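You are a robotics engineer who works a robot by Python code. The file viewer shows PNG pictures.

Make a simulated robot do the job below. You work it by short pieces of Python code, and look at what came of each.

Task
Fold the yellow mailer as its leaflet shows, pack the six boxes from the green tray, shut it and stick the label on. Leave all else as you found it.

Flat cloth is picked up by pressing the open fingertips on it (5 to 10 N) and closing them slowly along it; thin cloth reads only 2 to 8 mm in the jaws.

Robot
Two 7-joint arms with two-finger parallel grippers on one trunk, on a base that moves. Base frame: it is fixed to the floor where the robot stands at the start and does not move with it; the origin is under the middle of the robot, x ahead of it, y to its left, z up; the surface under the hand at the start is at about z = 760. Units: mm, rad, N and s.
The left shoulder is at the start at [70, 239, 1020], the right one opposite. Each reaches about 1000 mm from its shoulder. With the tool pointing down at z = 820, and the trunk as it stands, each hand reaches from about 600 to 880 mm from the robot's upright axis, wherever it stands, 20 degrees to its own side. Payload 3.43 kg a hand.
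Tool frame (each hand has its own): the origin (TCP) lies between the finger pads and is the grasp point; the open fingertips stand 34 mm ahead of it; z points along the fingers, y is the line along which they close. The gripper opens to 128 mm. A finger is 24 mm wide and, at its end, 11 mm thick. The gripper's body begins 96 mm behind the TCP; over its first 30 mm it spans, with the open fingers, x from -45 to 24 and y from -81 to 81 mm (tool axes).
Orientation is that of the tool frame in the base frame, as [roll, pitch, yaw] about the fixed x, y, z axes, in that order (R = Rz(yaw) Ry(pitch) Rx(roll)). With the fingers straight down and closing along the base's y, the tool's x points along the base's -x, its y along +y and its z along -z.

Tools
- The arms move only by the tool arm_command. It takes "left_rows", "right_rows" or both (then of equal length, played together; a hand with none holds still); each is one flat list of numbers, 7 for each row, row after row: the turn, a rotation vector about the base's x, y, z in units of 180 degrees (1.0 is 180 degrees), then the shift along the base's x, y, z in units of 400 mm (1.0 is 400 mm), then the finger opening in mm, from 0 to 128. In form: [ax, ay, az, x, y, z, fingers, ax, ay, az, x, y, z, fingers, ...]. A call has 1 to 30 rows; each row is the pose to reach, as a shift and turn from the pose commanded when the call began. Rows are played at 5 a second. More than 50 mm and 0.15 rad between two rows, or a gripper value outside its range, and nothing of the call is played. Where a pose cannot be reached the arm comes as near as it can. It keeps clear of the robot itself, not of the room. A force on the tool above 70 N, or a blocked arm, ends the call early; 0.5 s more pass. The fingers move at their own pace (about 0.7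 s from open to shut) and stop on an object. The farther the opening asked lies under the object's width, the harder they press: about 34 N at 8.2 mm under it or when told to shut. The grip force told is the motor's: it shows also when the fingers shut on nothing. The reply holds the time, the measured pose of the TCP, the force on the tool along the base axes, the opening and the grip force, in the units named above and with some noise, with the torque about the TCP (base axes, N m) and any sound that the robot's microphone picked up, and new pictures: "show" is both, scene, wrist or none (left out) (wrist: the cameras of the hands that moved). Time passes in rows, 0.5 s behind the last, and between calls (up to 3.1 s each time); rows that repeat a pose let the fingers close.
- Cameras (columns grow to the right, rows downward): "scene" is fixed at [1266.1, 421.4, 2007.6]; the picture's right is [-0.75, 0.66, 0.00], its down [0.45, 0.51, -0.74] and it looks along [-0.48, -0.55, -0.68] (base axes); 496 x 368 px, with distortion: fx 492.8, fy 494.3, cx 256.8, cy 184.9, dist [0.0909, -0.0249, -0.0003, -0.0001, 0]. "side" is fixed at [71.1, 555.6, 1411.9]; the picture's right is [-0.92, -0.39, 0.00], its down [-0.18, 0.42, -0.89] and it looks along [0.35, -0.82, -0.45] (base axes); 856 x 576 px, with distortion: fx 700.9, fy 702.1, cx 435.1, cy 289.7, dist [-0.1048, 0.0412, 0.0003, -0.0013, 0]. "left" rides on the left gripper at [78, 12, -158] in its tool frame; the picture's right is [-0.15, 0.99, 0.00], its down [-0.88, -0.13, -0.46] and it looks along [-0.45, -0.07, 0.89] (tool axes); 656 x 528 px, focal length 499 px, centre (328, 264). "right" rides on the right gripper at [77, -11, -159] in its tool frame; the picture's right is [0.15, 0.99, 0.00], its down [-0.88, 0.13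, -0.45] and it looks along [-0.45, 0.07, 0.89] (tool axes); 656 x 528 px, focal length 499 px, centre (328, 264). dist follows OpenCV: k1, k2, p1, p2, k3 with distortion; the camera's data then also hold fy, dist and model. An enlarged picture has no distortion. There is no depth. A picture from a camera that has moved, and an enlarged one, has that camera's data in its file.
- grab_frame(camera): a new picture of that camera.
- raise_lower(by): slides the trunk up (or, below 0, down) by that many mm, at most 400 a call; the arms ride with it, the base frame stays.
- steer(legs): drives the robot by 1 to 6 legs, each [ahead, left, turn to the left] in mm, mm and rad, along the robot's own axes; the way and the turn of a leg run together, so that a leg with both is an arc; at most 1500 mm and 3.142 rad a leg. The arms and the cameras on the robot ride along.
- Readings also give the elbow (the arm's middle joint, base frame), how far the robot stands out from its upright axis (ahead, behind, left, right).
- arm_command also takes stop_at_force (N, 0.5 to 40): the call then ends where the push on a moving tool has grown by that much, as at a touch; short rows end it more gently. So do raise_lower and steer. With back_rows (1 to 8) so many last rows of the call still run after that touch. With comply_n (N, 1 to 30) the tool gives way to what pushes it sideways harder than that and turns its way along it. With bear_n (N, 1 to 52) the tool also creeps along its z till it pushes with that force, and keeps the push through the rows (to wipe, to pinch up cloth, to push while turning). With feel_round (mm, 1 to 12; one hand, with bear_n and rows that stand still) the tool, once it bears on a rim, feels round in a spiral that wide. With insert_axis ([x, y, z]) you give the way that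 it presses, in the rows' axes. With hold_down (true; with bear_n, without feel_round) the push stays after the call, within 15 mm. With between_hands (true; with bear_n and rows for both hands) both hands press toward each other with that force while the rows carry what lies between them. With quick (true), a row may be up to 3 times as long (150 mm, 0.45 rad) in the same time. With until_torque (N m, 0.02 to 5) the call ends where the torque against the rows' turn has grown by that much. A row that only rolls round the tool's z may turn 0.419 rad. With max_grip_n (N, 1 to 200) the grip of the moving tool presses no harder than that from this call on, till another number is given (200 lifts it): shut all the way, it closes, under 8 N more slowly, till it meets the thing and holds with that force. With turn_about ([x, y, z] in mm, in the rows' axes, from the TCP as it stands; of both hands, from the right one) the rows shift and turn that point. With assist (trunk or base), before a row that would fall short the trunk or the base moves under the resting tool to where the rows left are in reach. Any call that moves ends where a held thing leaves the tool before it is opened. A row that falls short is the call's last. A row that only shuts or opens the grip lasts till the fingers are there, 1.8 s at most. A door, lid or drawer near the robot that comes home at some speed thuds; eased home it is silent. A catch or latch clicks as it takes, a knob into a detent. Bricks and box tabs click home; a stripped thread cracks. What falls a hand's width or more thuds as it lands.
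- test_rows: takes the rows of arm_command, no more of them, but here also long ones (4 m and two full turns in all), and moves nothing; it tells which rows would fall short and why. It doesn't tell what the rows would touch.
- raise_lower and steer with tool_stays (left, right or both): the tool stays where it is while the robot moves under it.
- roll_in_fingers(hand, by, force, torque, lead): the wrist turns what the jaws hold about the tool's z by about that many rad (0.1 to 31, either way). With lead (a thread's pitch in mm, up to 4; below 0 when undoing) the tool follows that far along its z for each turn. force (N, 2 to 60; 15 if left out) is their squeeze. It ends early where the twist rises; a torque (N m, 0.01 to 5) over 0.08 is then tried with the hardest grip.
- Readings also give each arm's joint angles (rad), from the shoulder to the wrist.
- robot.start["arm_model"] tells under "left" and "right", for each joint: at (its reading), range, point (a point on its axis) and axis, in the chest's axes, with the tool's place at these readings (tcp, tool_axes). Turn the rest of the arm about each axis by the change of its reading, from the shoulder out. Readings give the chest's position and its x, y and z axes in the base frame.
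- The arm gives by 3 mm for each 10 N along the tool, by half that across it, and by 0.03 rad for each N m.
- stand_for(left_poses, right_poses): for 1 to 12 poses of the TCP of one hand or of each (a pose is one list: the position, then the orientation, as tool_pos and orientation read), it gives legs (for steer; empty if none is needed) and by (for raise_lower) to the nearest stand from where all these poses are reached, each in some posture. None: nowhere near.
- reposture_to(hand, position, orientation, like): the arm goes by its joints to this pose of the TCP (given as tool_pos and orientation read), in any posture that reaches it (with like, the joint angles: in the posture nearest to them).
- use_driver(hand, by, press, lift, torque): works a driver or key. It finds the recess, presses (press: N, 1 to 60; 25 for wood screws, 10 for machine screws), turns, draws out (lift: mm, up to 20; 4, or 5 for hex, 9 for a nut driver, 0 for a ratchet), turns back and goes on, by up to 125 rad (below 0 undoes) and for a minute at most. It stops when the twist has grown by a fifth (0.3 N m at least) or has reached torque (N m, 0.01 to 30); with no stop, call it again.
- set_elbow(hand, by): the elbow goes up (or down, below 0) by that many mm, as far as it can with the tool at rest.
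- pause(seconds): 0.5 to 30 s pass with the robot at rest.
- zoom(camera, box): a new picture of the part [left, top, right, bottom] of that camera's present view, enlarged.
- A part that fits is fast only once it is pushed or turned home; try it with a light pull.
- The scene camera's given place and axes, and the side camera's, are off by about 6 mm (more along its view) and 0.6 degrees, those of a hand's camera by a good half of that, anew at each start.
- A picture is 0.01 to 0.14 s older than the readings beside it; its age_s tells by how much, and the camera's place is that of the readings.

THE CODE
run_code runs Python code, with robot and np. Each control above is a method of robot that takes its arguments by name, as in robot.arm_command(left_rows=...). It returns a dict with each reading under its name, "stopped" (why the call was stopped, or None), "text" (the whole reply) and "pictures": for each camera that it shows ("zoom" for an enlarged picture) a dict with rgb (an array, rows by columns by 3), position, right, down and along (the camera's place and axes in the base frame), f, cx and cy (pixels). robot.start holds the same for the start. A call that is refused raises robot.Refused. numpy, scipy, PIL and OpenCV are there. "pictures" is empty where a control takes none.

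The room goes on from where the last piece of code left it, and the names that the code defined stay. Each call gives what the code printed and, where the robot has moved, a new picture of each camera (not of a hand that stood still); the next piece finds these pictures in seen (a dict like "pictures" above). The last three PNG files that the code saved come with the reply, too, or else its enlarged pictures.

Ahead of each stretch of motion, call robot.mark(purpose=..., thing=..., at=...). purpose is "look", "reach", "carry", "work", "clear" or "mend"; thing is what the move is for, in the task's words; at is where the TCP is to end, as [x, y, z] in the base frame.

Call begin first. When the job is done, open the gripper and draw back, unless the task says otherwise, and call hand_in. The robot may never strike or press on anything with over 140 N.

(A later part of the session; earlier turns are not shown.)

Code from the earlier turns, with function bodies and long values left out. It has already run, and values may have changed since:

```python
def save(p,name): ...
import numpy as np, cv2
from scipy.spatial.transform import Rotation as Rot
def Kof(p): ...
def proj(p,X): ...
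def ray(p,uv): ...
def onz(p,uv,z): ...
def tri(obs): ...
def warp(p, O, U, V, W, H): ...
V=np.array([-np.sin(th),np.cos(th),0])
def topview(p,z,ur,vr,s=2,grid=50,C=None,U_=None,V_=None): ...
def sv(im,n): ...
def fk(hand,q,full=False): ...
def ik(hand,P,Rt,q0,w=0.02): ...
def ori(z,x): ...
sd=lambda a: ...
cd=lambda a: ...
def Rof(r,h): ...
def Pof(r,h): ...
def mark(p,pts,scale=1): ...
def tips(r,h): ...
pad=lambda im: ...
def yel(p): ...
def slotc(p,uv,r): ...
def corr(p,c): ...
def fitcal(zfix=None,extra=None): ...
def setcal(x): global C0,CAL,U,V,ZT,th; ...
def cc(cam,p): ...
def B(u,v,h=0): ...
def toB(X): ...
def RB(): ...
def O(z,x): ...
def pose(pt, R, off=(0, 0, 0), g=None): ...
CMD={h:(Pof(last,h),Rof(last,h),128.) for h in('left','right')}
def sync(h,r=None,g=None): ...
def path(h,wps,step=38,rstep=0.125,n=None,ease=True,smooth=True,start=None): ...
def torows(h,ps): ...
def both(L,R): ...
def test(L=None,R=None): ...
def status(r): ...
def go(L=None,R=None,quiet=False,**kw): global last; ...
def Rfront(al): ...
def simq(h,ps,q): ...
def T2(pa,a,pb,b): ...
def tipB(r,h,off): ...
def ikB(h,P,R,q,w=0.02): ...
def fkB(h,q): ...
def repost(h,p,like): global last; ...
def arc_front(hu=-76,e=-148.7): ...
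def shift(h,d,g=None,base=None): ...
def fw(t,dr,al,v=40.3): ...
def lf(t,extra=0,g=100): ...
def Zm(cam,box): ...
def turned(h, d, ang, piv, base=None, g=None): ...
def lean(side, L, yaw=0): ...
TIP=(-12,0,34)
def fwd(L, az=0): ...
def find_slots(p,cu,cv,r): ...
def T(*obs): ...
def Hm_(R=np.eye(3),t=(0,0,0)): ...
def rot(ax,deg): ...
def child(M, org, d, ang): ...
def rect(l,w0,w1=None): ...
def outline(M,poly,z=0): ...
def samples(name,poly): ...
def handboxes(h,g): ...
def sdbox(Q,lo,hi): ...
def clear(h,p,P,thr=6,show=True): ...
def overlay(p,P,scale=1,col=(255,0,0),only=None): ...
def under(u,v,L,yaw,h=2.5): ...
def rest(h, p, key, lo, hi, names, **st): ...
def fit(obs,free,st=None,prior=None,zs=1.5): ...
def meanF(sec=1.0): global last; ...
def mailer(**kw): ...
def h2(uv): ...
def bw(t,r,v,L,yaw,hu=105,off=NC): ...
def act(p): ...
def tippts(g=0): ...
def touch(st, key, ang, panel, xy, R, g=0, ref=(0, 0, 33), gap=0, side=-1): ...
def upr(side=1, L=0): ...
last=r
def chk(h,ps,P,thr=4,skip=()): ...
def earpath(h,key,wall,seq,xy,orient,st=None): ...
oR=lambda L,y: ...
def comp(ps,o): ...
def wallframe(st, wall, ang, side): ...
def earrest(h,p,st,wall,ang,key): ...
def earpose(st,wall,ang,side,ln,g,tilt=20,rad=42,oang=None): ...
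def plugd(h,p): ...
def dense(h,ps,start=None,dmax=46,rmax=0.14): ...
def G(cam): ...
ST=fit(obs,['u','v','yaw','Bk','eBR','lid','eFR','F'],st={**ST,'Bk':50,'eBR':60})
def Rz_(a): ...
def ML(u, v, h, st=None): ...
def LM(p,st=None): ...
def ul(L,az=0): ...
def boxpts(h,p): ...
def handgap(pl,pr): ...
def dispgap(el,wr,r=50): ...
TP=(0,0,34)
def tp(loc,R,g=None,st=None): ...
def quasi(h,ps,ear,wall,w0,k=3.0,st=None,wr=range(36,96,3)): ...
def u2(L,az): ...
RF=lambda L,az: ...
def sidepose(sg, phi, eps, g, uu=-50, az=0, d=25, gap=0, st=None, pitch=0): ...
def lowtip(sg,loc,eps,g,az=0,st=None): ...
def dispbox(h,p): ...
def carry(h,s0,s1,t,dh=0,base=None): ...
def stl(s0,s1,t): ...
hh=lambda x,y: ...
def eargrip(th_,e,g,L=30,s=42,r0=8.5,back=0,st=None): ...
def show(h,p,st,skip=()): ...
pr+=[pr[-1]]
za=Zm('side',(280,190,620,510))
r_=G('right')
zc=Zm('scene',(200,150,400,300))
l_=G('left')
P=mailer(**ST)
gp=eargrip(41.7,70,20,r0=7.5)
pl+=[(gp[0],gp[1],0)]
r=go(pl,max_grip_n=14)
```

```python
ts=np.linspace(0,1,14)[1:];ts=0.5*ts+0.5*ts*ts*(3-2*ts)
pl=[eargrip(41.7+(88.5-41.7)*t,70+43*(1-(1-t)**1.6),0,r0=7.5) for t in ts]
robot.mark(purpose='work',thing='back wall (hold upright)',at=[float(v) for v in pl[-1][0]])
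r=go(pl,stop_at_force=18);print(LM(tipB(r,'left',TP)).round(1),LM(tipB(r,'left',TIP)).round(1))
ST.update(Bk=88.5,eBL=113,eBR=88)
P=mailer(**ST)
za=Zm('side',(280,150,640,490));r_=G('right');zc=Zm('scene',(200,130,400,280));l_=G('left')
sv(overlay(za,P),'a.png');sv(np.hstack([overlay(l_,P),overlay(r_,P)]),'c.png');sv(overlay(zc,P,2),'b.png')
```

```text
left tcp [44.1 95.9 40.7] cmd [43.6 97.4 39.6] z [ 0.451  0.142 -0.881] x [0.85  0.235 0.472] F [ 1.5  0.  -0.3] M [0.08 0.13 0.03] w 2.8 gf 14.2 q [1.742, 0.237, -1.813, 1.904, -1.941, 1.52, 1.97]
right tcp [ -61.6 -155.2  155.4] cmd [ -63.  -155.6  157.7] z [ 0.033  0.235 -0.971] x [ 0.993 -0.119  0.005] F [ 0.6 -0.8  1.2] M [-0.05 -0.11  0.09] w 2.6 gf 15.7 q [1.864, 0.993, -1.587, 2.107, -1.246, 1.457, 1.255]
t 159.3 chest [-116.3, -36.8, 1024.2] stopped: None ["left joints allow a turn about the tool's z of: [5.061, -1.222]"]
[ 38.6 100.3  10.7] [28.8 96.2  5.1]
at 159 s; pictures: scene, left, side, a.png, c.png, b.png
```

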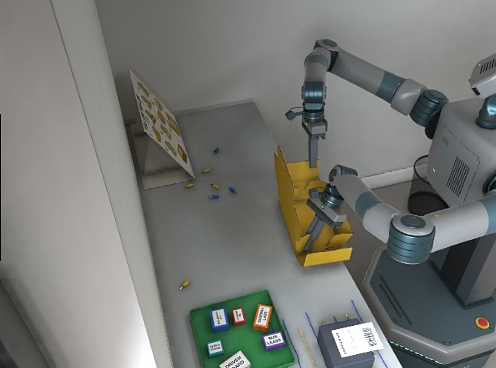

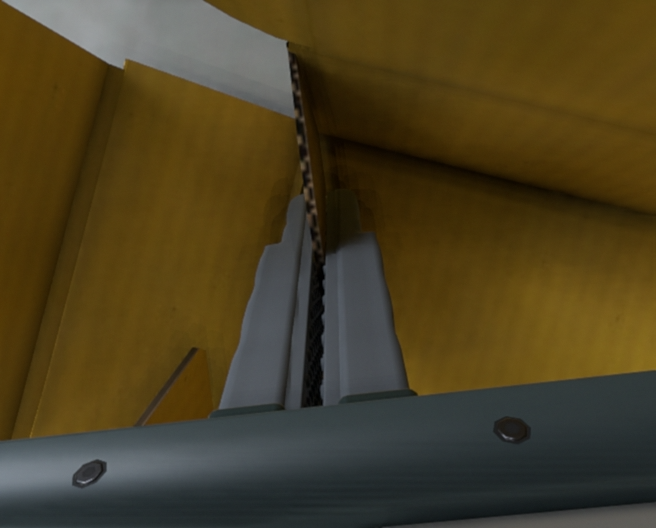

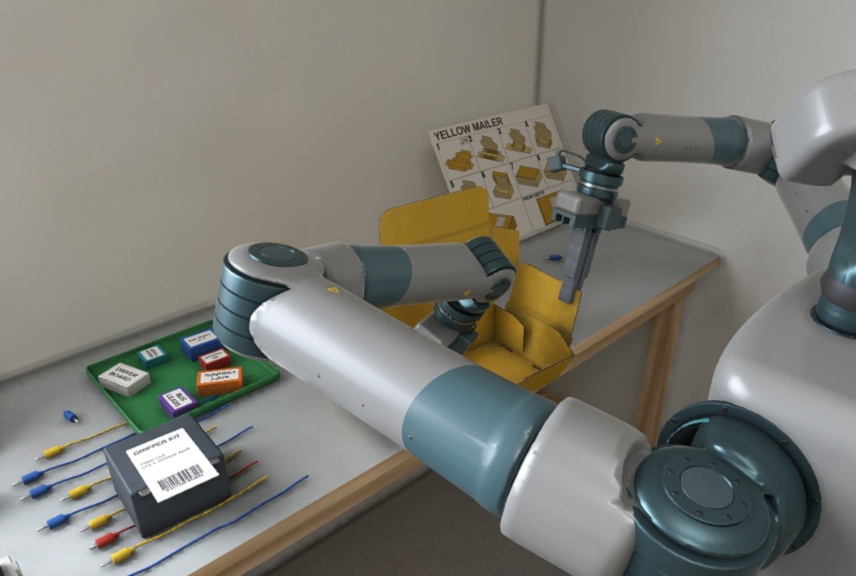

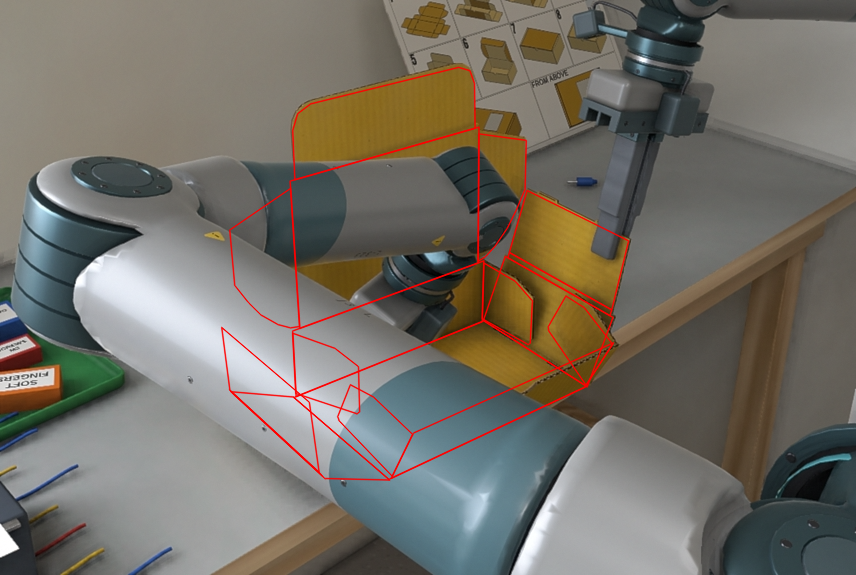

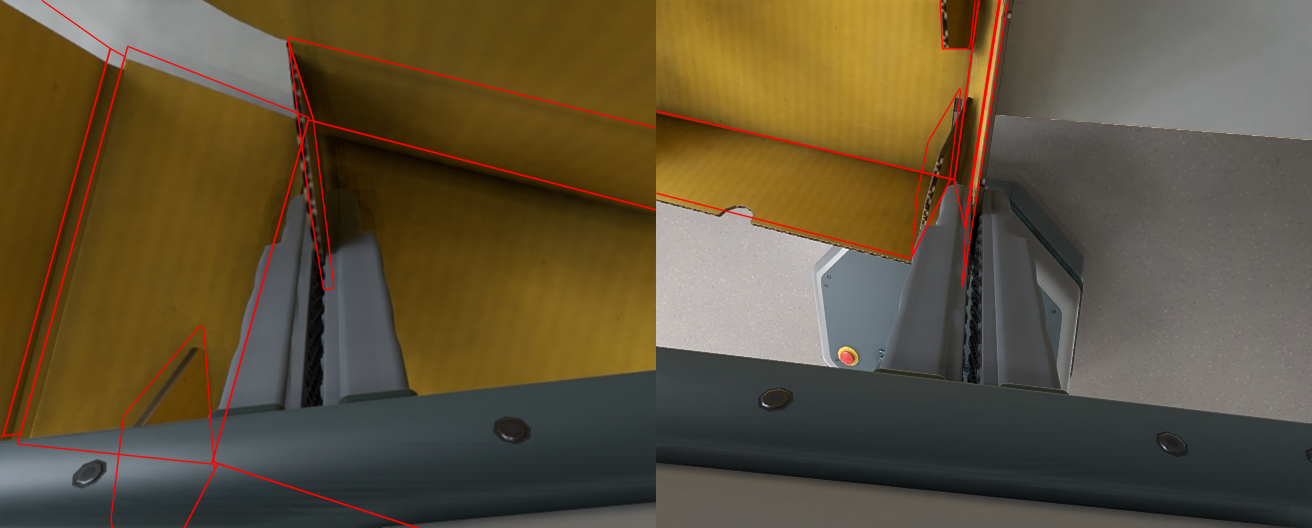

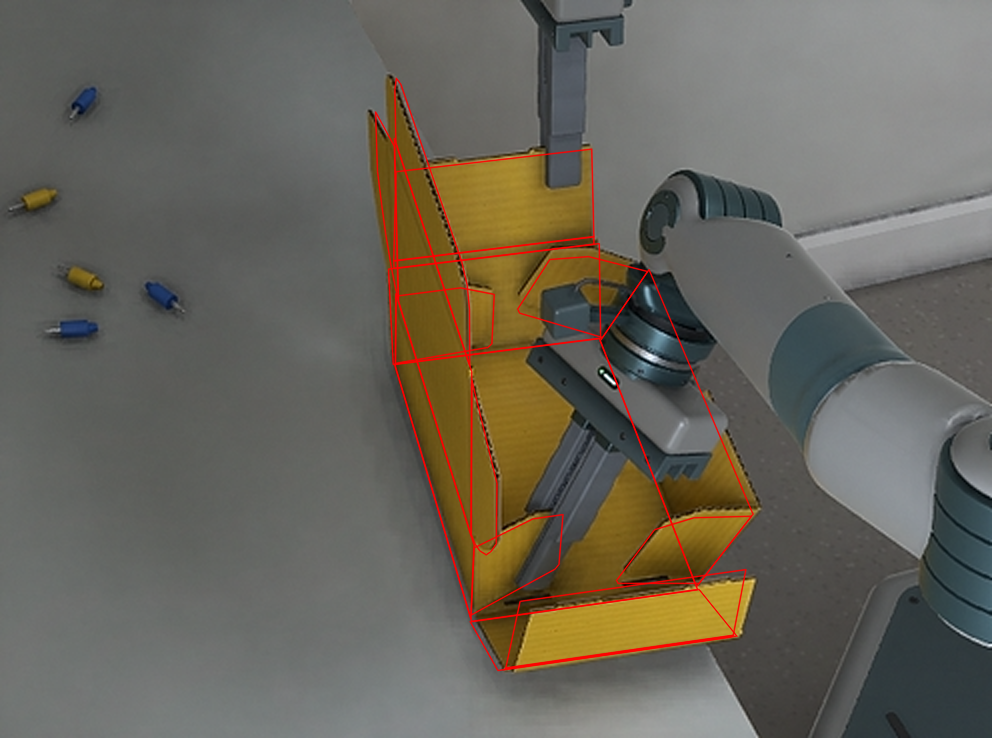

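```python
robot.mark(purpose='work',thing='mailer base (hold down)',at=[float(v) for v in shift('left',(0,0,-3))[0]])
r=go([shift('left',(0,0,-2)),shift('left',(0,0,-3)),shift('left',(0,0,-3))],bear_n=24,insert_axis=[0,0,-1],hold_down=True,max_grip_n=20)
print(LM(tipB(r,'left',TIP)).round(1))
za=Zm('side',(400,200,640,420));r_=G('right');zc=Zm('scene',(240,140,380,280));l_=G('left');P=mailer(**ST)
sv(overlay(za,P),'a.png');sv(np.hstack([overlay(l_,P),overlay(r_,P)]),'c.png');sv(overlay(zc,P,2),'b.png')
```

```text
left tcp [44.  96.3 37.9] cmd [44.  96.3 37.9] z [ 0.469  0.14  -0.872] x [0.841 0.233 0.489] F [ 1.7  1.3 24.3] M [ 0.14  0.01 -0.07] w 2.4 gf 19.8 q [1.733, 0.236, -1.819, 1.911, -1.967, 1.522, 1.984]
right tcp [ -61.4 -155.9  154.5] cmd [ -63.  -155.6  157.7] z [ 0.029  0.237 -0.971] x [ 0.993 -0.121 -0.   ] F [ 1.6 -0.3  0.1] M [-0.04  0.05 -0.02] w 2.6 gf 15.1 q [1.861, 0.991, -1.588, 2.103, -1.246, 1.456, 1.255]
t 160.1 chest [-118.1, -35.6, 1024.8] stopped: None ['left_still pressing with: 24', "left joints allow a turn about the tool's z of: [5.061, -1.222]"]
[29.4 96.6  2.4]
at 160 s; pictures: scene, side, a.png, c.png, b.png
```

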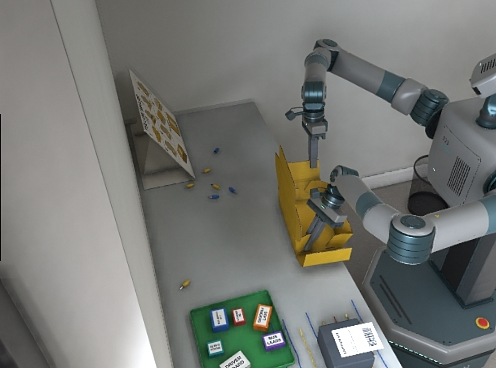

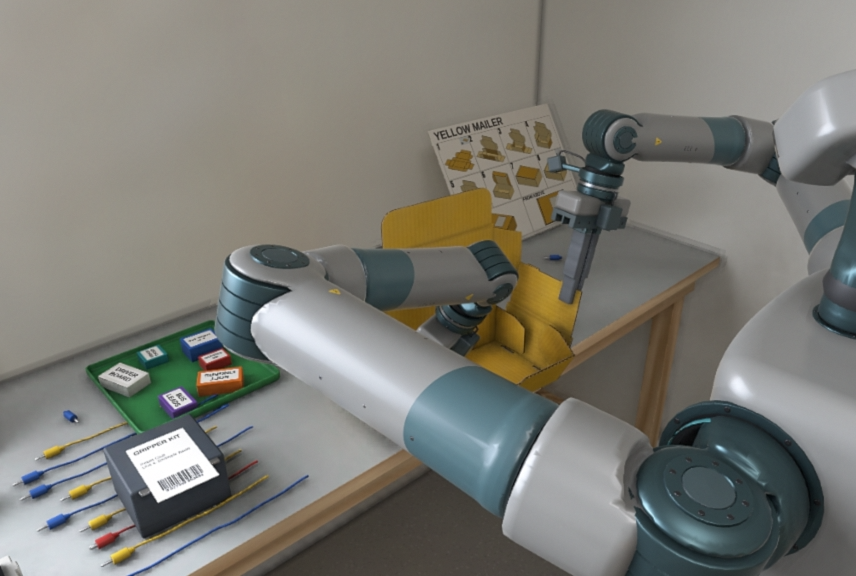

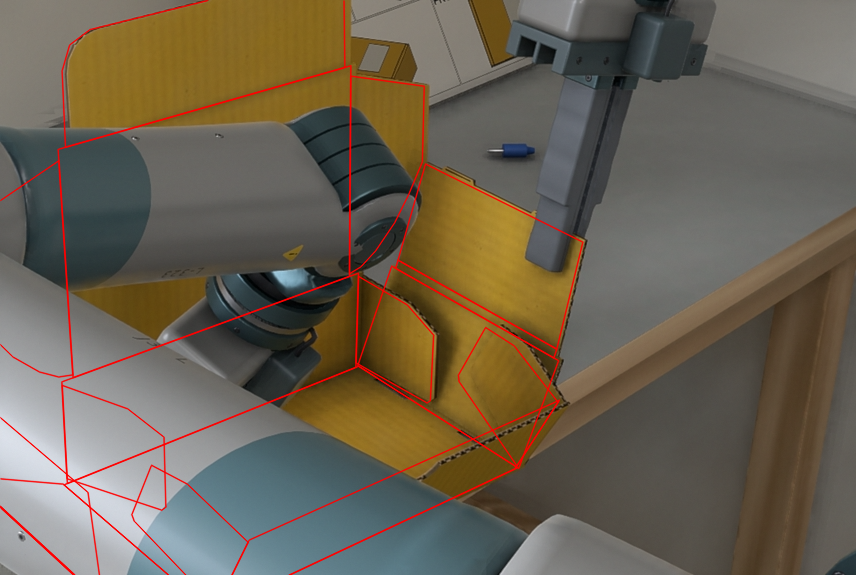

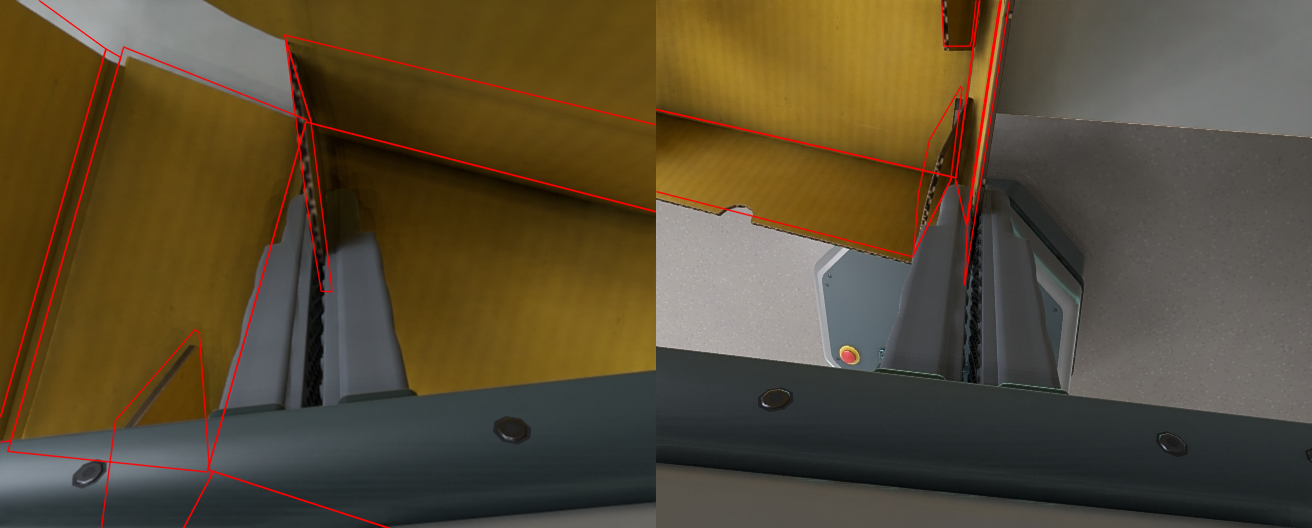

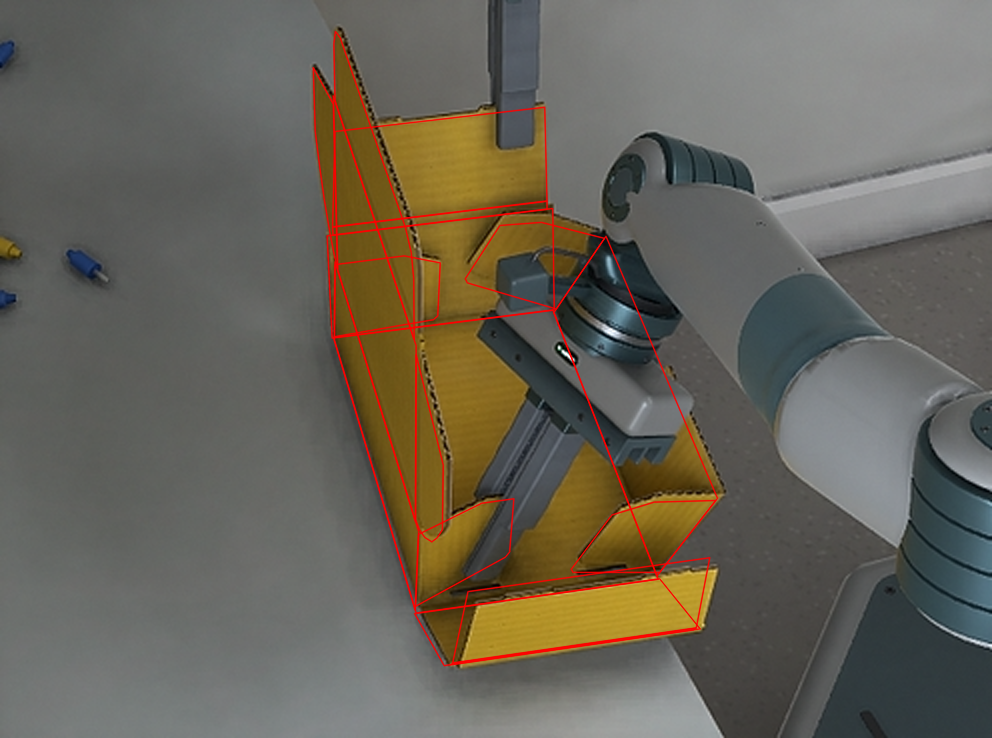

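```python
ST.update(u=7.6,Bk=89.3,F=64.5,eFR=78,eFL=80)
def topang(a):
    s1=min(0.62*a,96) if a<=155 else 96-(a-155)*6/25
    return s1,a-s1
def toppt(a,r_):
    s1,s2=topang(a);return np.array([6*sd(s1)+(r_-6)*sd(a)-1.5*cd(a),76+6*cd(s1)+(r_-6)*cd(a)+1.5*sd(a)])
def con(sg,finger,q,lam,g,uu=-27,pitch=10,st=None):
    st=st or ST
    R=Rz_(st['yaw'])@Rot.from_rotvec(V*np.radians(-pitch)).as_matrix()@upr(sg,lam)
    y=(-sg if finger=='o' else sg)*g/2
    return pose(ML(uu,sg*(120.5-q[0]),q[1],st),R,(-12,y,34),g)
def ares(h,p,k,st):
    prev=None
    for a in np.arange(180,-20,-2.):
        s1,s2=topang(a);P=mailer(**{**st,'o'+k:90,'s1'+k:s1,'s2'+k:s2})
        c=[x for x in clear(h,p,{n:P[n] for n in('i'+k,'s'+k)},thr=0) if x[0]!='table']
        if c: return a+2,c[0][1]
    return None,None
s1w=[con(-1,'o',(-22,131),16,14,-56,4),con(-1,'o',toppt(0,58),18,24,-45,8),con(-1,'o',toppt(20,59),20,26,-35),con(-1,'o',toppt(42,59),22,26,-28),con(-1,'o',toppt(62,59),24,26),con(-1,'o',toppt(76,59),25,24),
 con(-1,'o',toppt(76,40),22,20),con(-1,'i',toppt(78,56),8,20),con(-1,'i',toppt(78,54),4,48),con(-1,'i',toppt(88,52),6,68)]
s2w=[con(-1,'i',toppt(a,r_),lam,g) for a,r_,lam,g in[(102,52,7,62),(118,52,6,54),(134,52,4,45),(148,52,2,35),(160,52,1,27),(170,52,0,18)]]
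for p in s1w+s2w:
    q=LM(toB(p[0]+p[1]@[-12,p[2]/2,34]));qi=LM(toB(p[0]+p[1]@[-12,-p[2]/2,34]))
    P=mailer(**{**ST,'oR':90,'eFR':90,'eBR':90})
    print('outer',(q[1]+120.5).round(),q[2].round(),'inner',(qi[1]+120.5).round(),qi[2].round(),ares('right',p,'R',ST),handgap(CMD['left'],p),[x for x in clear('right',p,P,8) if x[0] not in('iR','sR')])
print((RB().T@s2w[-1][1]).round(2))
```

```text
outer -22.0 131.0 inner -9.0 135.0 (np.float64(4.0), 'f-') 78.0 []
outer -2.0 134.0 inner 21.0 141.0 (np.float64(28.0), 'f-') 61.0 []
outer 18.0 132.0 inner 42.0 141.0 (np.float64(36.0), 'f-') 49.0 []
outer 37.0 122.0 inner 61.0 131.0 (np.float64(42.0), 'f+') 31.0 []
outer 50.0 107.0 inner 74.0 117.0 (np.float64(62.0), 'f+') 17.0 []
outer 55.0 94.0 inner 77.0 104.0 (np.float64(78.0), 'f+') 16.0 []
outer 37.0 90.0 inner 56.0 97.0 (np.float64(80.0), 'f+') 38.0 []
outer 33.0 89.0 inner 53.0 92.0 (np.float64(80.0), 'f-') 16.0 []
outer 3.0 88.0 inner 51.0 91.0 (np.float64(80.0), 'f-') 21.0 []
outer -17.0 76.0 inner 51.0 83.0 (np.float64(88.0), 'f-') 32.0 []
outer -11.0 63.0 inner 51.0 71.0 (np.float64(102.0), 'f-') 32.0 []
outer -7.0 52.0 inner 47.0 57.0 (np.float64(118.0), 'f-') 30.0 [('eFR', 'f+', 7.7), ('oR', 'f+', 5.2)]
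outer -5.0 43.0 inner 40.0 46.0 (np.float64(134.0), 'f-') 28.0 [('eFR', 'f+', 5.8), ('oR', 'f+', 3.3)]
outer -3.0 36.0 inner 32.0 38.0 (np.float64(148.0), 'f-') 20.0 [('eFR', 'f+', 4.4), ('eFR', 'F+', 5.8), ('oR', 'f+', 1.8), ('oR', 'F+', 3.6)]
outer -4.0 32.0 inner 23.0 33.0 (np.float64(160.0), 'f-') 20.0 [('eFR', 'f+', 4.9), ('eFR', 'F+', 5.6), ('oR', 'f+', 2.4), ('oR', 'F+', 3.1)]
outer -3.0 31.0 inner 15.0 31.0 (np.float64(170.0), 'f-') 20.0 [('eFR', 'f+', 3.6), ('eFR', 'F+', 3.6), ('oR', 'f+', 1.1), ('oR', 'F+', 1.1)]
[[ 0.98 -0.12  0.17]
 [-0.12 -0.99 -0.02]
 [ 0.17 -0.   -0.98]]
at 160 s; pictures: none, as the robot has not moved
```

```python
s1w=[con(-1,'o',(-22,131),17,16,-56,4),con(-1,'o',toppt(0,58),20,24,-45,8),con(-1,'o',toppt(20,58),24,26,-35),con(-1,'o',toppt(42,58),28,26,-28),con(-1,'o',toppt(60,58),31,26),con(-1,'o',toppt(72,57),32,24),
 con(-1,'o',toppt(72,38),28,20),con(-1,'i',toppt(72,53),14,20),con(-1,'i',toppt(74,51),11,46),con(-1,'i',toppt(86,50),9,67)]
s2w=[con(-1,'i',toppt(a,r_),lam,g) for a,r_,lam,g in[(102,50,8,61),(118,50,7,53),(134,51,5,45),(148,52,3,36),(160,52,1.5,27.5),(170,52,0,19)]]
print([handgap(CMD['left'],p) for p in s1w+s2w]);print([ares('right',p,'R',ST) for p in s1w[4:]])
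sync('right')
o0=(CMD['right'][0],CMD['right'][1],12)
a=path('right',s1w[:6],step=14,start=o0);b=path('right',s1w[6:],step=14,rstep=0.1,start=a[-1],smooth=False);c=path('right',s2w,step=9,start=b[-1])
print(len(a),len(b),len(c),[round(p[2]) for p in a+b+c])
t=test(None,[o0]+a+b);t=test(None,dense('right',[s1w[-1]])+c)
```

```text
[80.0, 66.0, 53.0, 34.0, 21.0, 20.0, 41.0, 30.0, 35.0, 40.0, 35.0, 34.0, 31.0, 23.0, 21.0, 20.0]
[(np.float64(60.0), 'f+'), (np.float64(76.0), 'f+'), (np.float64(76.0), 'f+'), (np.float64(74.0), 'f-'), (np.float64(76.0), 'f-'), (np.float64(86.0), 'f-')]
11 8 8 [13, 15, 17, 21, 24, 26, 26, 26, 26, 25, 24, 23, 20, 20, 20, 20, 44, 59, 67, 65, 61, 56, 51, 45, 37, 28, 19]
every row is in reach
every row is in reach
at 160 s; pictures: scene, side
```

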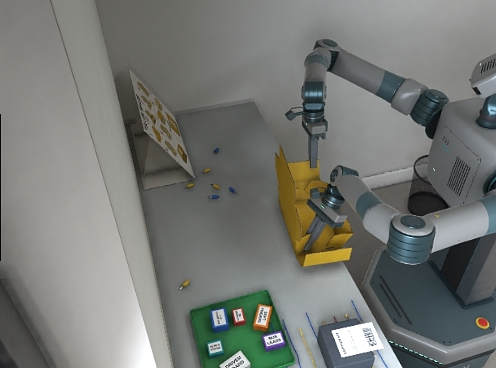

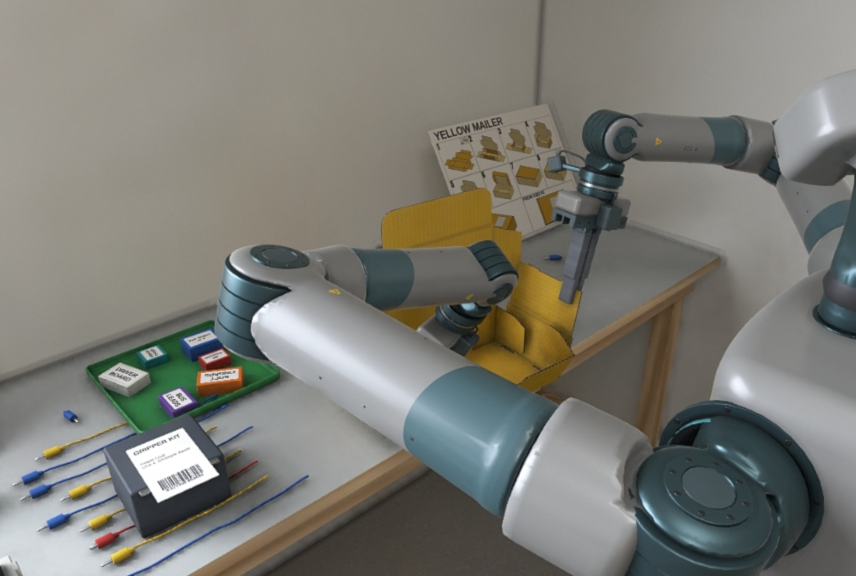

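```python
s1w=[con(-1,'o',(-26,131),17,24,-56,4),con(-1,'o',toppt(0,58),20,24,-45,8),con(-1,'o',toppt(20,58),24,24,-35),con(-1,'o',toppt(42,58),28,24,-28),con(-1,'o',toppt(60,58),31,24),con(-1,'o',toppt(72,57),32,24)]
o0=(CMD['right'][0],CMD['right'][1],24)
a=path('right',s1w,step=13,start=o0)
robot.mark(purpose='work',thing='right inner wall (roll over)',at=[float(v) for v in a[-1][0]])
r=go(None,[o0]+a,max_grip_n=200)
q=LM(tipB(r,'right',(-12,12,34)));print(q.round(1),toppt(72,57))
s1,s2=topang(76);P=mailer(**{**ST,'oR':90,'s1R':s1,'s2R':s2,'eFR':90,'eBR':90,'F':80})
za=Zm('side',(400,200,640,420));r_=G('right');zc=Zm('scene',(240,140,380,280));l_=G('left')
sv(overlay(za,P),'a.png');sv(np.hstack([overlay(l_,P),overlay(r_,P)]),'c.png');sv(overlay(zc,P,2),'b.png')
```

```text
left tcp [43.9 96.3 37.9] cmd [44.  96.3 37.9] z [ 0.47   0.141 -0.871] x [0.839 0.234 0.491] F [ 1.6  1.  23.6] M [ 0.16 -0.02 -0.03] w 2.4 gf 19.6 q [1.731, 0.234, -1.82, 1.908, -1.969, 1.522, 1.984]
right tcp [-25.5 -67.5 139.4] cmd [-23.  -66.8 134.2] z [ 0.219  0.514 -0.83 ] x [ 0.976 -0.126  0.179] F [-2.  -0.2  7.5] M [-0.05  0.14 -0.01] w 24.1 gf 0.1 q [1.71, 0.96, -1.534, 2.159, -1.45, 1.063, 1.297]
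t 163.4 chest [-118.4, -35.1, 1025.7] stopped: None ['left_still pressing with: 24', "right joints allow a turn about the tool's z of: [1.745, -4.189]"]
[-29.1 -69.  102.7] [52.25625666 97.45566555]
at 163 s; pictures: scene, right, side, a.png, c.png, b.png
```

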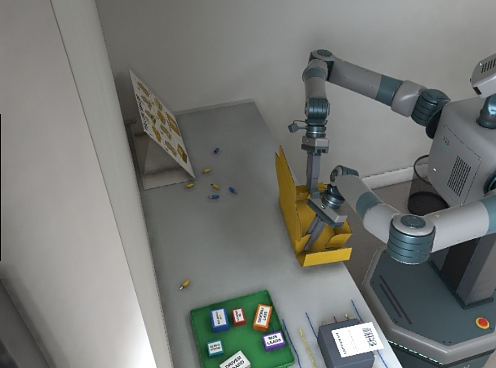

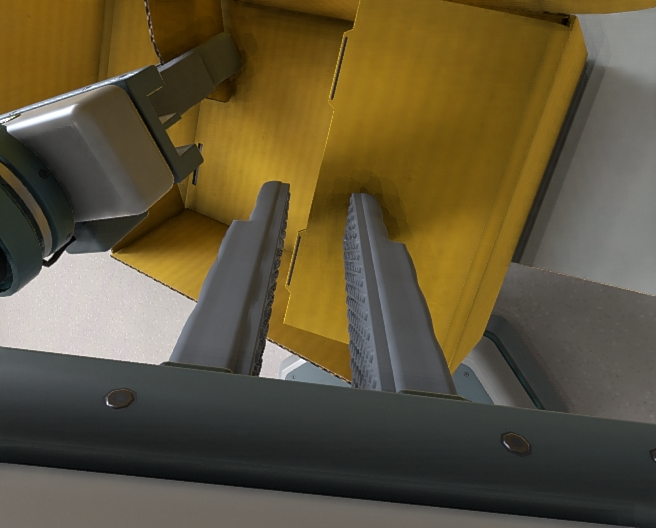

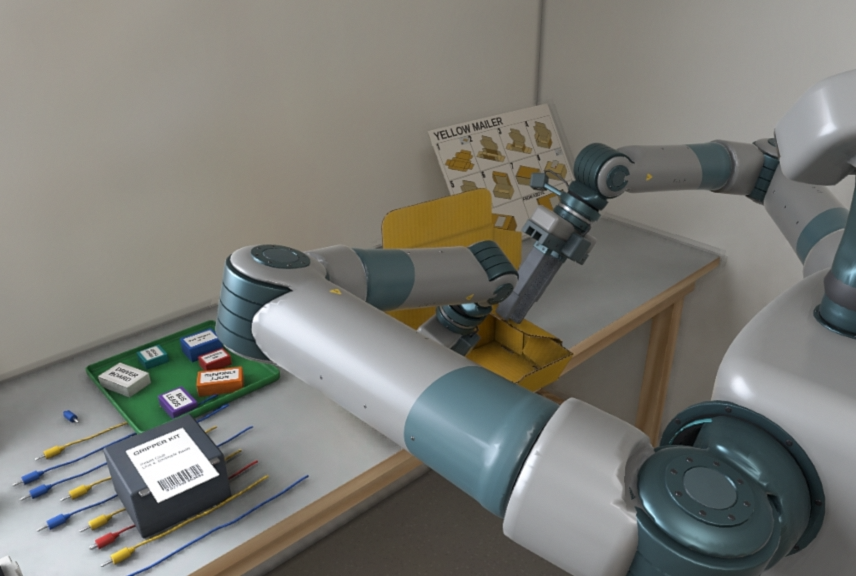

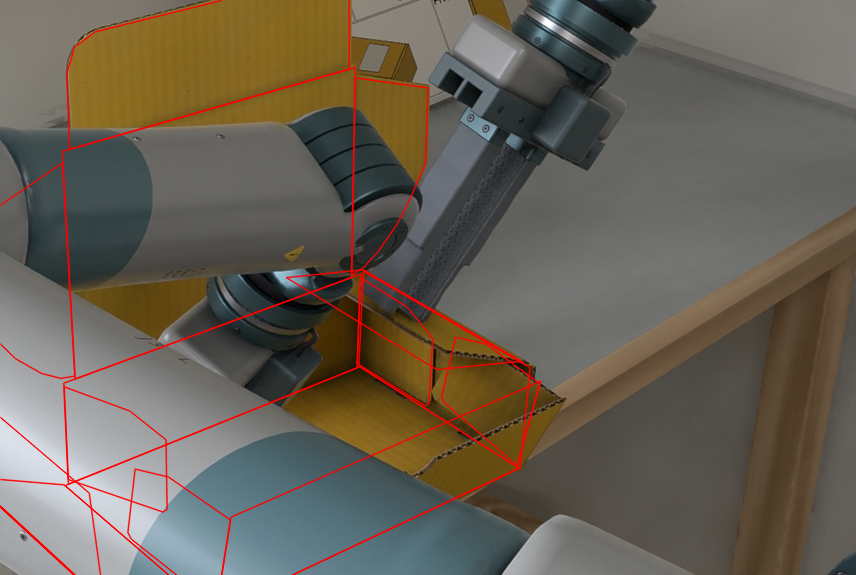

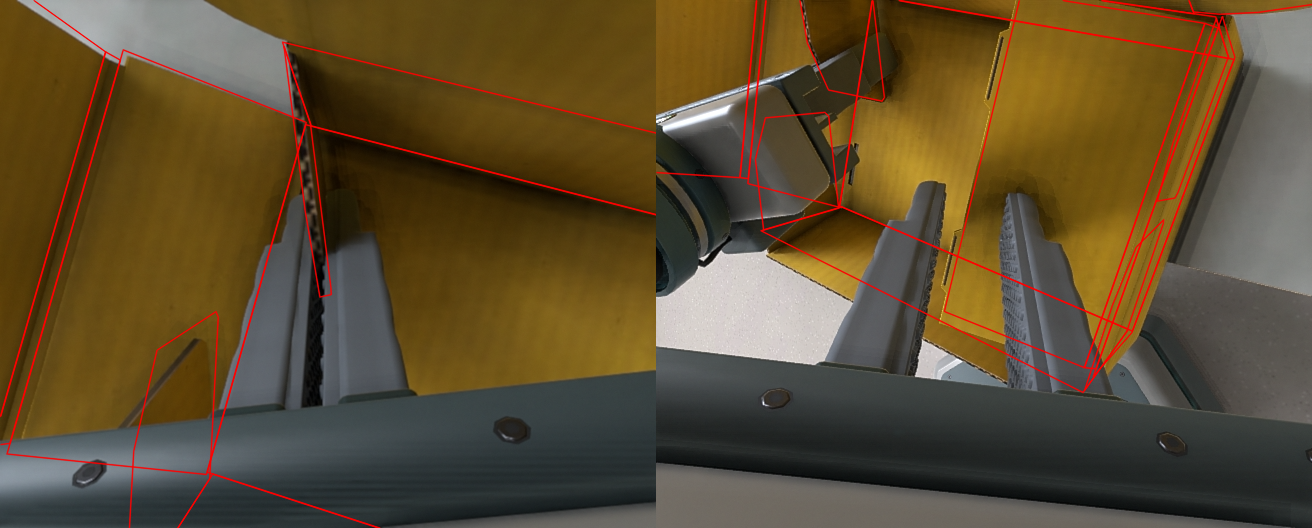

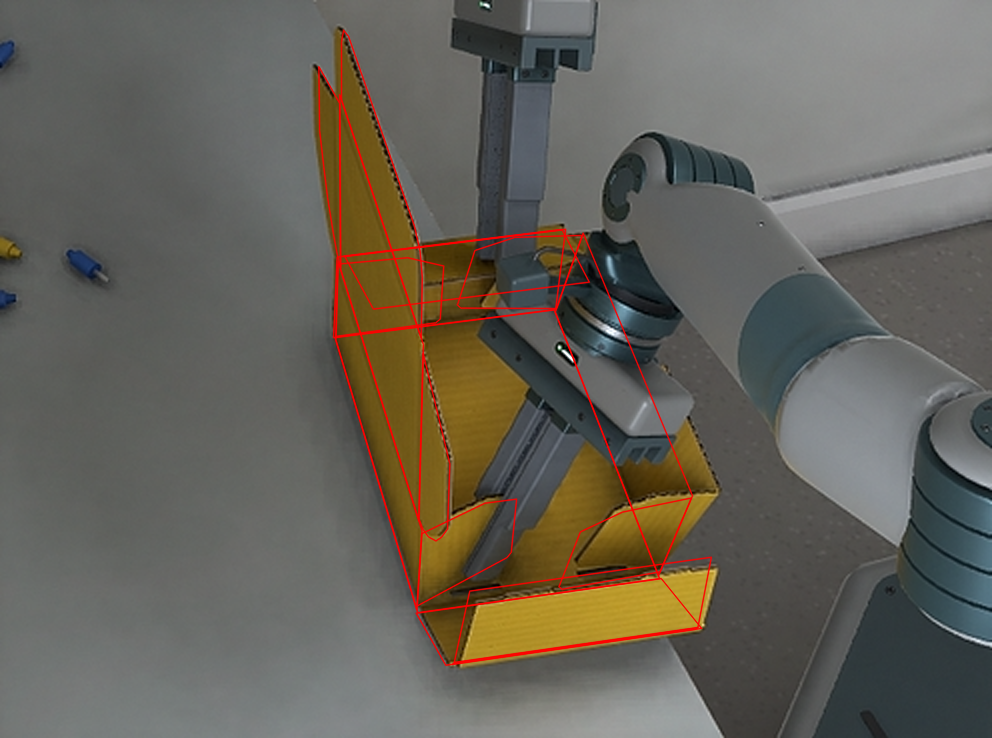

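```python
zb=Zm('side',(480,300,600,400));sv(cv2.convertScaleAbs(np.asarray(zb['rgb']).astype(np.uint8),alpha=1.6),'a.png')
zr=Zm('right',(230,200,560,420));sv(np.asarray(zr['rgb']).astype(np.uint8),'b.png');meanF(0.6) if False else None
```

```text
at 163 s; pictures: a.png, b.png
```

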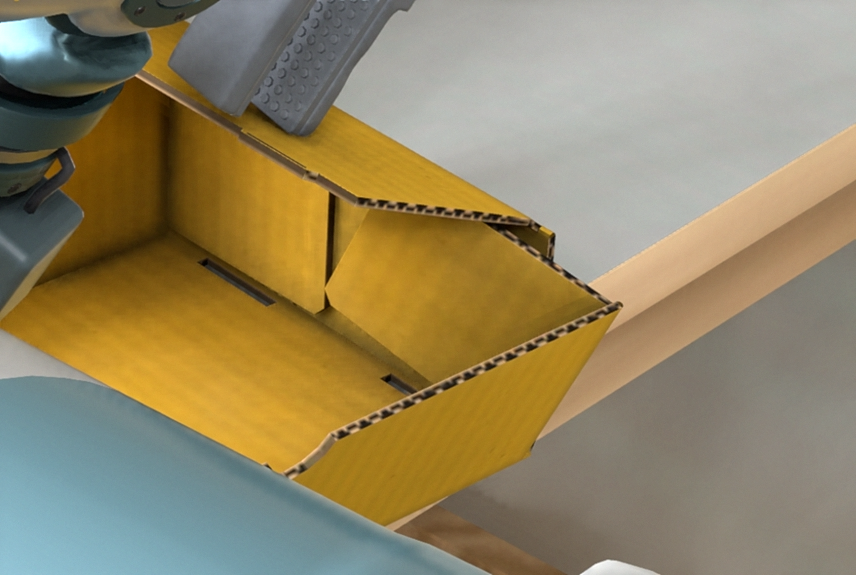

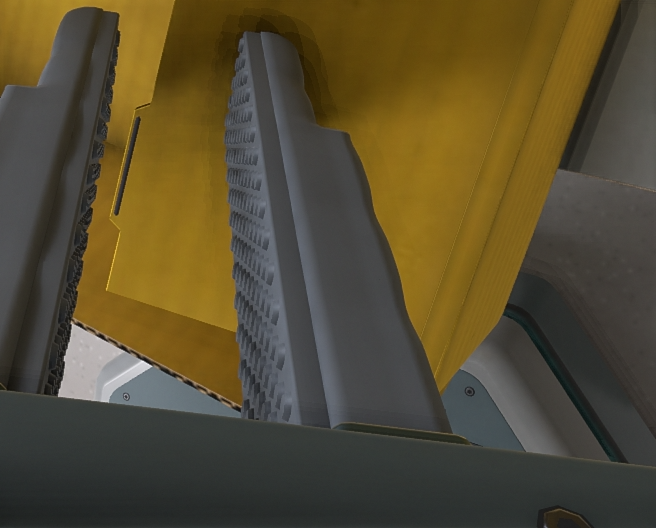

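```python
st={**ST,'oR':90,'s1R':40,'s2R':28,'eFR':105,'eBR':90}
st=fit([(zb,'eFR',(71,-5),(327,293),0),(zb,'eFR',(0,-70.5),(612,303),0),(zb,'F',(72.5,118),(621,305),0),(zb,'iR',(70.5,70.5),(358,199),0),(zb,'iR',(0,73.5),(528,222),0),(zb,'oR',(74.5,77.5),(554,232),0),(zr,'iR',(70.5,70.5),(107,290),1.5),(zb,'base',(40.4,-114.45),(237,282)),(zb,'eBR',(71,5),(325,311),0)],['F','eFR','oR','s1R','s2R','eBR'],st)
P=mailer(**st);sv(overlay(zb,P),'a.png')
for xy in[(47,-68),(72,-56),(20,-69.4)]: print(LM(outline(P['eFR'][0],np.array([xy],float))[0]).round(1))
print([LM(x).round(1) for x in outline(*P['iR'])])
```

```text
{'F': 65.7, 'eFR': 104.9, 'oR': -18.9, 's1R': 55.6, 's2R': 113.6, 'eBR': 86.5} res [  0.8   3.1   3.5  45.3  60.2  75.3 226.7   2.8   0.6]
[ -62.9 -105.9   82.3]
[-35.9 -99.5  81.2]
[ -87.2 -112.8   72.9]
[array([ -73.6, -195.8,  -18.9]), array([ -70.5, -134.6,   16.1]), array([  70.5, -134.6,   15.7]), array([  73.4, -195.8,  -19.3])]
at 163 s; pictures: a.png
```

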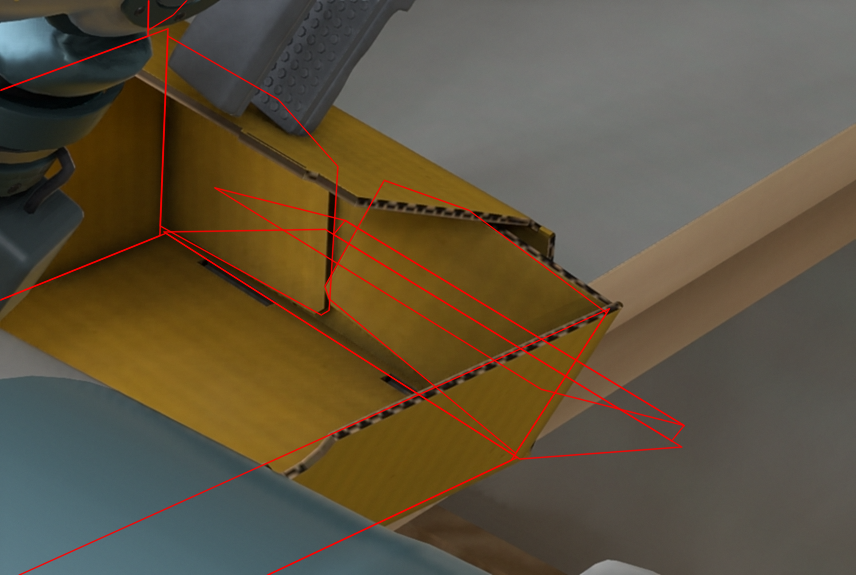

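```python
st={**ST,'oR':90,'s1R':40,'s2R':28,'eFR':105,'eBR':87,'F':65.7}
st=fit([(zb,'iR',(70.5,-70.5),(358,199),0),(zb,'iR',(0,-73.5),(528,222),0),(zb,'oR',(74.5,-77.5),(554,232),0),(zr,'iR',(70.5,-70.5),(107,290),-1.5),(zb,'base',(40.4,-114.45),(237,282)),(zb,'F',(72.5,118),(621,305),0),(r_,'iR',(74,-40.4),(292,260),0),(r_,'iR',(74,40.4),(338,66),0),(r_,'oR',(74.5,77.5),(575,15),0),(r_,'base',(-76.5,-120.5),(487,330),-1.5)],['oR','s1R','s2R','u','v','F'],st)
P=mailer(**st);sv(overlay(zb,P),'a.png');sv(overlay(r_,P),'c.png')
print([LM(x,st).round(1) for x in outline(*P['iR'])]);print(clear('right',(Pof(last,'right'),Rof(last,'right'),24),P,12))
```

```text
{'oR': 91.1, 's1R': 59.6, 's2R': 5.0, 'u': 7.3, 'v': 1.5, 'F': 65.1} res [1.1 0.6 1.5 0.8 1.1 0.2 0.7 0.6 0.6 2.5]
[array([ -73.3, -113.9,   79. ]), array([-70.2, -49.6, 108.1]), array([ 70.8, -49.6, 107.7]), array([  73.7, -113.9,   78.6])]
[('iR', 'f+', -1.2), ('iR', 'f-', 7.7)]
at 163 s; pictures: a.png, c.png
```

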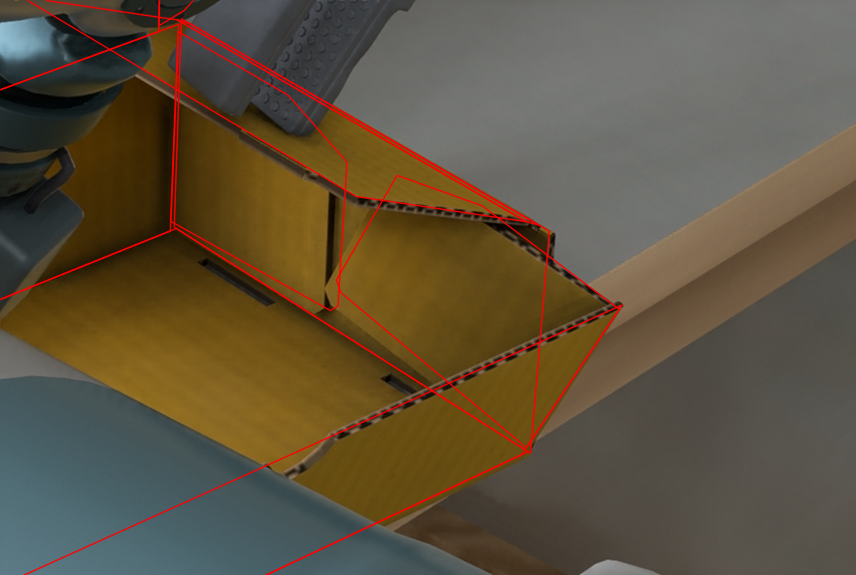

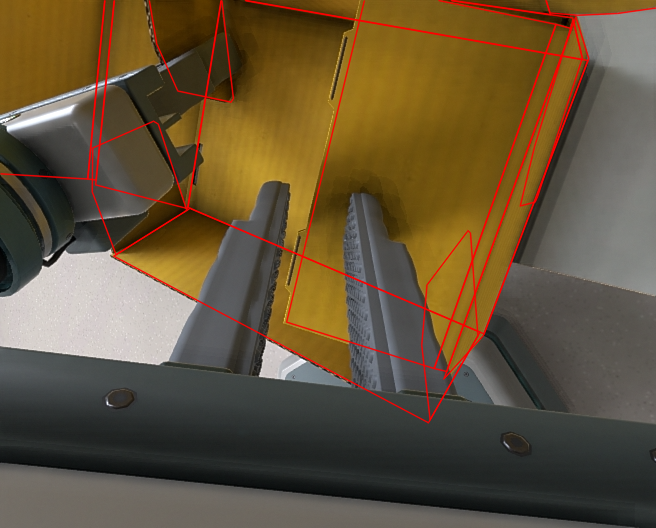

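```python
SR={**st,'v':2.2,'u':7.4,'oR':90.5}
def topang(a):
    s1=float(np.interp(a,[0,65,100,150,180],[0,60,85,98,90]));return s1,a-s1
def sideP(k,a,st,**kw):
    s1,s2=topang(a);return mailer(**{**st,'s1'+k:s1,'s2'+k:s2,**kw})
def pp(sg,a,r_,ui,Po,st,pitch=0):
    # inner pad tip on the top panel (angle a, radius r_, at ui); outer pad tip centre at Po (mailer-local, v counted as on the left side)
    k='L' if sg>0 else 'R';q=toppt(a,r_);n=np.array([0,cd(a),sd(a)]);Pi0=np.array([ui,120.5-q[0],q[1]]);d=0
    for it in range(4):
        Pi=Pi0+n*d;m=lambda x:ML(x[0],sg*x[1],x[2],st)
        A,Bq=m(Pi),m(np.array(Po,float));y=(Bq-A);g=np.linalg.norm(y);y=y/g*(-sg)
        z=np.array([0,0,-1.]);z=z-y*(z@y);z/=np.linalg.norm(z);x=np.cross(y,z)
        z,x=z*cd(pitch)+x*sd(pitch),x*cd(pitch)-z*sd(pitch)
        p=pose((A+Bq)/2,O(z,x),TP,g)
        pts=np.array([(xx,sg*(g/2+yy),zz) for xx in(-11.5,11.5) for yy,zz in((0,34),(7,34),(10,32),(11.3,28))])
        X=np.array([LM(toB(p[0]+p[1]@t),st)*[1,sg,1] for t in pts]);d-=((X-Pi0)@n).min()
    return p
def descr(h,p,sg,st):
    g=p[2];Rm=RB().T@Rz_(-st['yaw'])@p[1]
    return 'out',LM(toB(p[0]+p[1]@[0,-sg*g/2,34]),st).round(),'in',LM(toB(p[0]+p[1]@[0,sg*g/2,34]),st).round(),'g',round(g),'z',Rm[:,2].round(2)
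W=[(con(-1,'o',toppt(65,45),31,24,-32,9,SR),65,65),
 (pp(-1,59,59,-30,(-31,93,101),SR,6),59,65),
 (pp(-1,57,59,-42,(-62,137,88),SR,3),57,65),
 (pp(-1,57,59,-50,(-104,130,76),SR),57,65),
 (pp(-1,57,59,-52,(-124,103,62),SR),57,65),
 (pp(-1,58,59,-52,(-106,98,58),SR),58,70),
 (pp(-1,62,59,-52,(-88.5,98,58),SR),62,87),
 (pp(-1,82,59,-52,(-89.5,98,58),SR),82,87),
 (pp(-1,102,58,-52,(-90,99,57),SR),102,87),
 (pp(-1,102,58,-50,(-96,124,57),SR),102,85),
 (pp(-1,102,56,-44,(-70,140,57),SR,3),102,85),
 (pp(-1,108,54,-34,(-36,133,55),SR,6),108,85)]
for p,a_,F_ in W:
    P=sideP('R',a_,SR,F=F_,eFR=92);print(*descr('right',p,-1,SR),handgap(CMD['left'],p),clear('right',p,P,5))
```

```text
out [-20. -81.  99.] in [-22. -60. 111.] g 24 z [ 0.13  0.52 -0.85] 35.0 [('iR', 'f+', -0.2), ('iR', 'f-', 3.5)]
out [-31. -93. 101.] in [-30. -72. 110.] g 23 z [ 0.12  0.39 -0.91] 46.0 [('iR', 'f+', 4.8), ('iR', 'f-', 0.4)]
out [ -62. -137.   88.] in [-42. -74. 113.] g 71 z [ 0.16  0.32 -0.93] 46.0 [('iR', 'f-', 0.6)]
out [-104. -130.   76.] in [-50. -74. 113.] g 86 z [ 0.3   0.31 -0.9 ] 45.0 [('iR', 'f-', 0.9)]
out [-124. -103.   62.] in [-52. -75. 115.] g 93 z [ 0.53  0.2  -0.83] 38.0 [('iR', 'f-', 1.4)]
out [-106.  -98.   58.] in [-52. -74. 114.] g 81 z [ 0.63  0.27 -0.73] 45.0 [('F', 'f+', 3.0), ('iR', 'f-', 1.3)]
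out [-89. -98.  58.] in [-52. -71. 109.] g 68 z [ 0.61  0.44 -0.66] 44.0 [('F', 'f+', 1.3), ('iR', 'f-', 1.4)]
out [-90. -98.  58.] in [-52. -63.  88.] g 60 z [ 0.36  0.34 -0.87] 37.0 [('F', 'f+', 0.7), ('iR', 'f-', 1.0)]
out [-90. -99.  57.] in [-52. -63.  69.] g 54 z [ 0.16  0.15 -0.98] 23.0 [('F', 'f+', 1.6), ('iR', 'f-', 0.5)]
out [ -96. -124.   57.] in [-50. -63.  69.] g 77 z [ 0.09  0.12 -0.99] 25.0 [('iR', 'f-', 0.4)]
out [ -70. -140.   57.] in [-44. -65.  68.] g 80 z [ 0.09  0.11 -0.99] 26.0 [('iR', 'f-', 0.5)]
out [ -36. -133.   55.] in [-34. -68.  64.] g 66 z [ 0.11  0.13 -0.99] 33.0 [('iR', 'f-', 0.3)]
at 163 s; pictures: none, as the robot has not moved
```

```python
off=Pof(last,'right')-CMD['right'][0];print(RB().T@off)
ps=path('right',[w[0] for w in W[:7]],step=16,rstep=0.13);print(len(ps))
for o in simq('right',ps,last['right_joint angles'])[::2]: print(o)
t=test(None,ps)
```

```text
[-2.43297781 -0.77346031  5.2116254 ]
18
(array([ 1.7 ,  0.97, -1.54,  2.15, -1.44,  1.07,  1.26]), np.float64(0.0), array([-230., -493.,  303.]), array([ -74., -194.,  332.]))
(array([ 1.76,  0.94, -1.57,  2.16, -1.42,  1.2 ,  1.42]), np.float64(0.0), array([-223., -484.,  321.]), array([ -79., -179.,  350.]))
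(array([ 1.8 ,  0.97, -1.59,  2.24, -1.46,  1.26,  1.69]), np.float64(0.0), array([-232., -491.,  329.]), array([-106., -178.,  353.]))
(array([ 1.81,  0.99, -1.6 ,  2.33, -1.55,  1.25,  1.99]), np.float64(0.1), array([-242., -498.,  328.]), array([-136., -177.,  347.]))
(array([ 1.81,  0.99, -1.59,  2.43, -1.66,  1.26,  2.33]), np.float64(0.1), array([-240., -496.,  328.]), array([-167., -166.,  340.]))
(array([ 1.81,  0.93, -1.6 ,  2.46, -1.76,  1.31,  2.64]), np.float64(15.1), array([-222., -481.,  333.]), array([-178., -146.,  336.]))
(array([ 1.8 ,  0.83, -1.6 ,  2.46, -1.84,  1.42,  2.94]), np.float64(34.9), array([-190., -450.,  338.]), array([-180., -112.,  334.]))
(array([ 1.51,  0.83, -1.33,  2.46, -2.03,  1.56,  2.89]), np.float64(58.1), array([-182., -449.,  256.]), array([-176., -116.,  312.]))
(array([ 1.43,  1.  , -1.33,  2.46, -2.09,  1.25,  2.6 ]), np.float64(57.9), array([-239., -500.,  239.]), array([-171., -172.,  286.]))
right hand would fall short: row 11, 12, 13, 14, 15, 16, 17, 18 (row 11: joint 4 at its end (1 is at the shoulder); short by 4.0 mm and 0.052 rad; the last pose is in reach with the trunk moved by -200.0 mm; with assist the robot looks for a place from which the rows are in reach)
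at 163 s; pictures: scene, side
```

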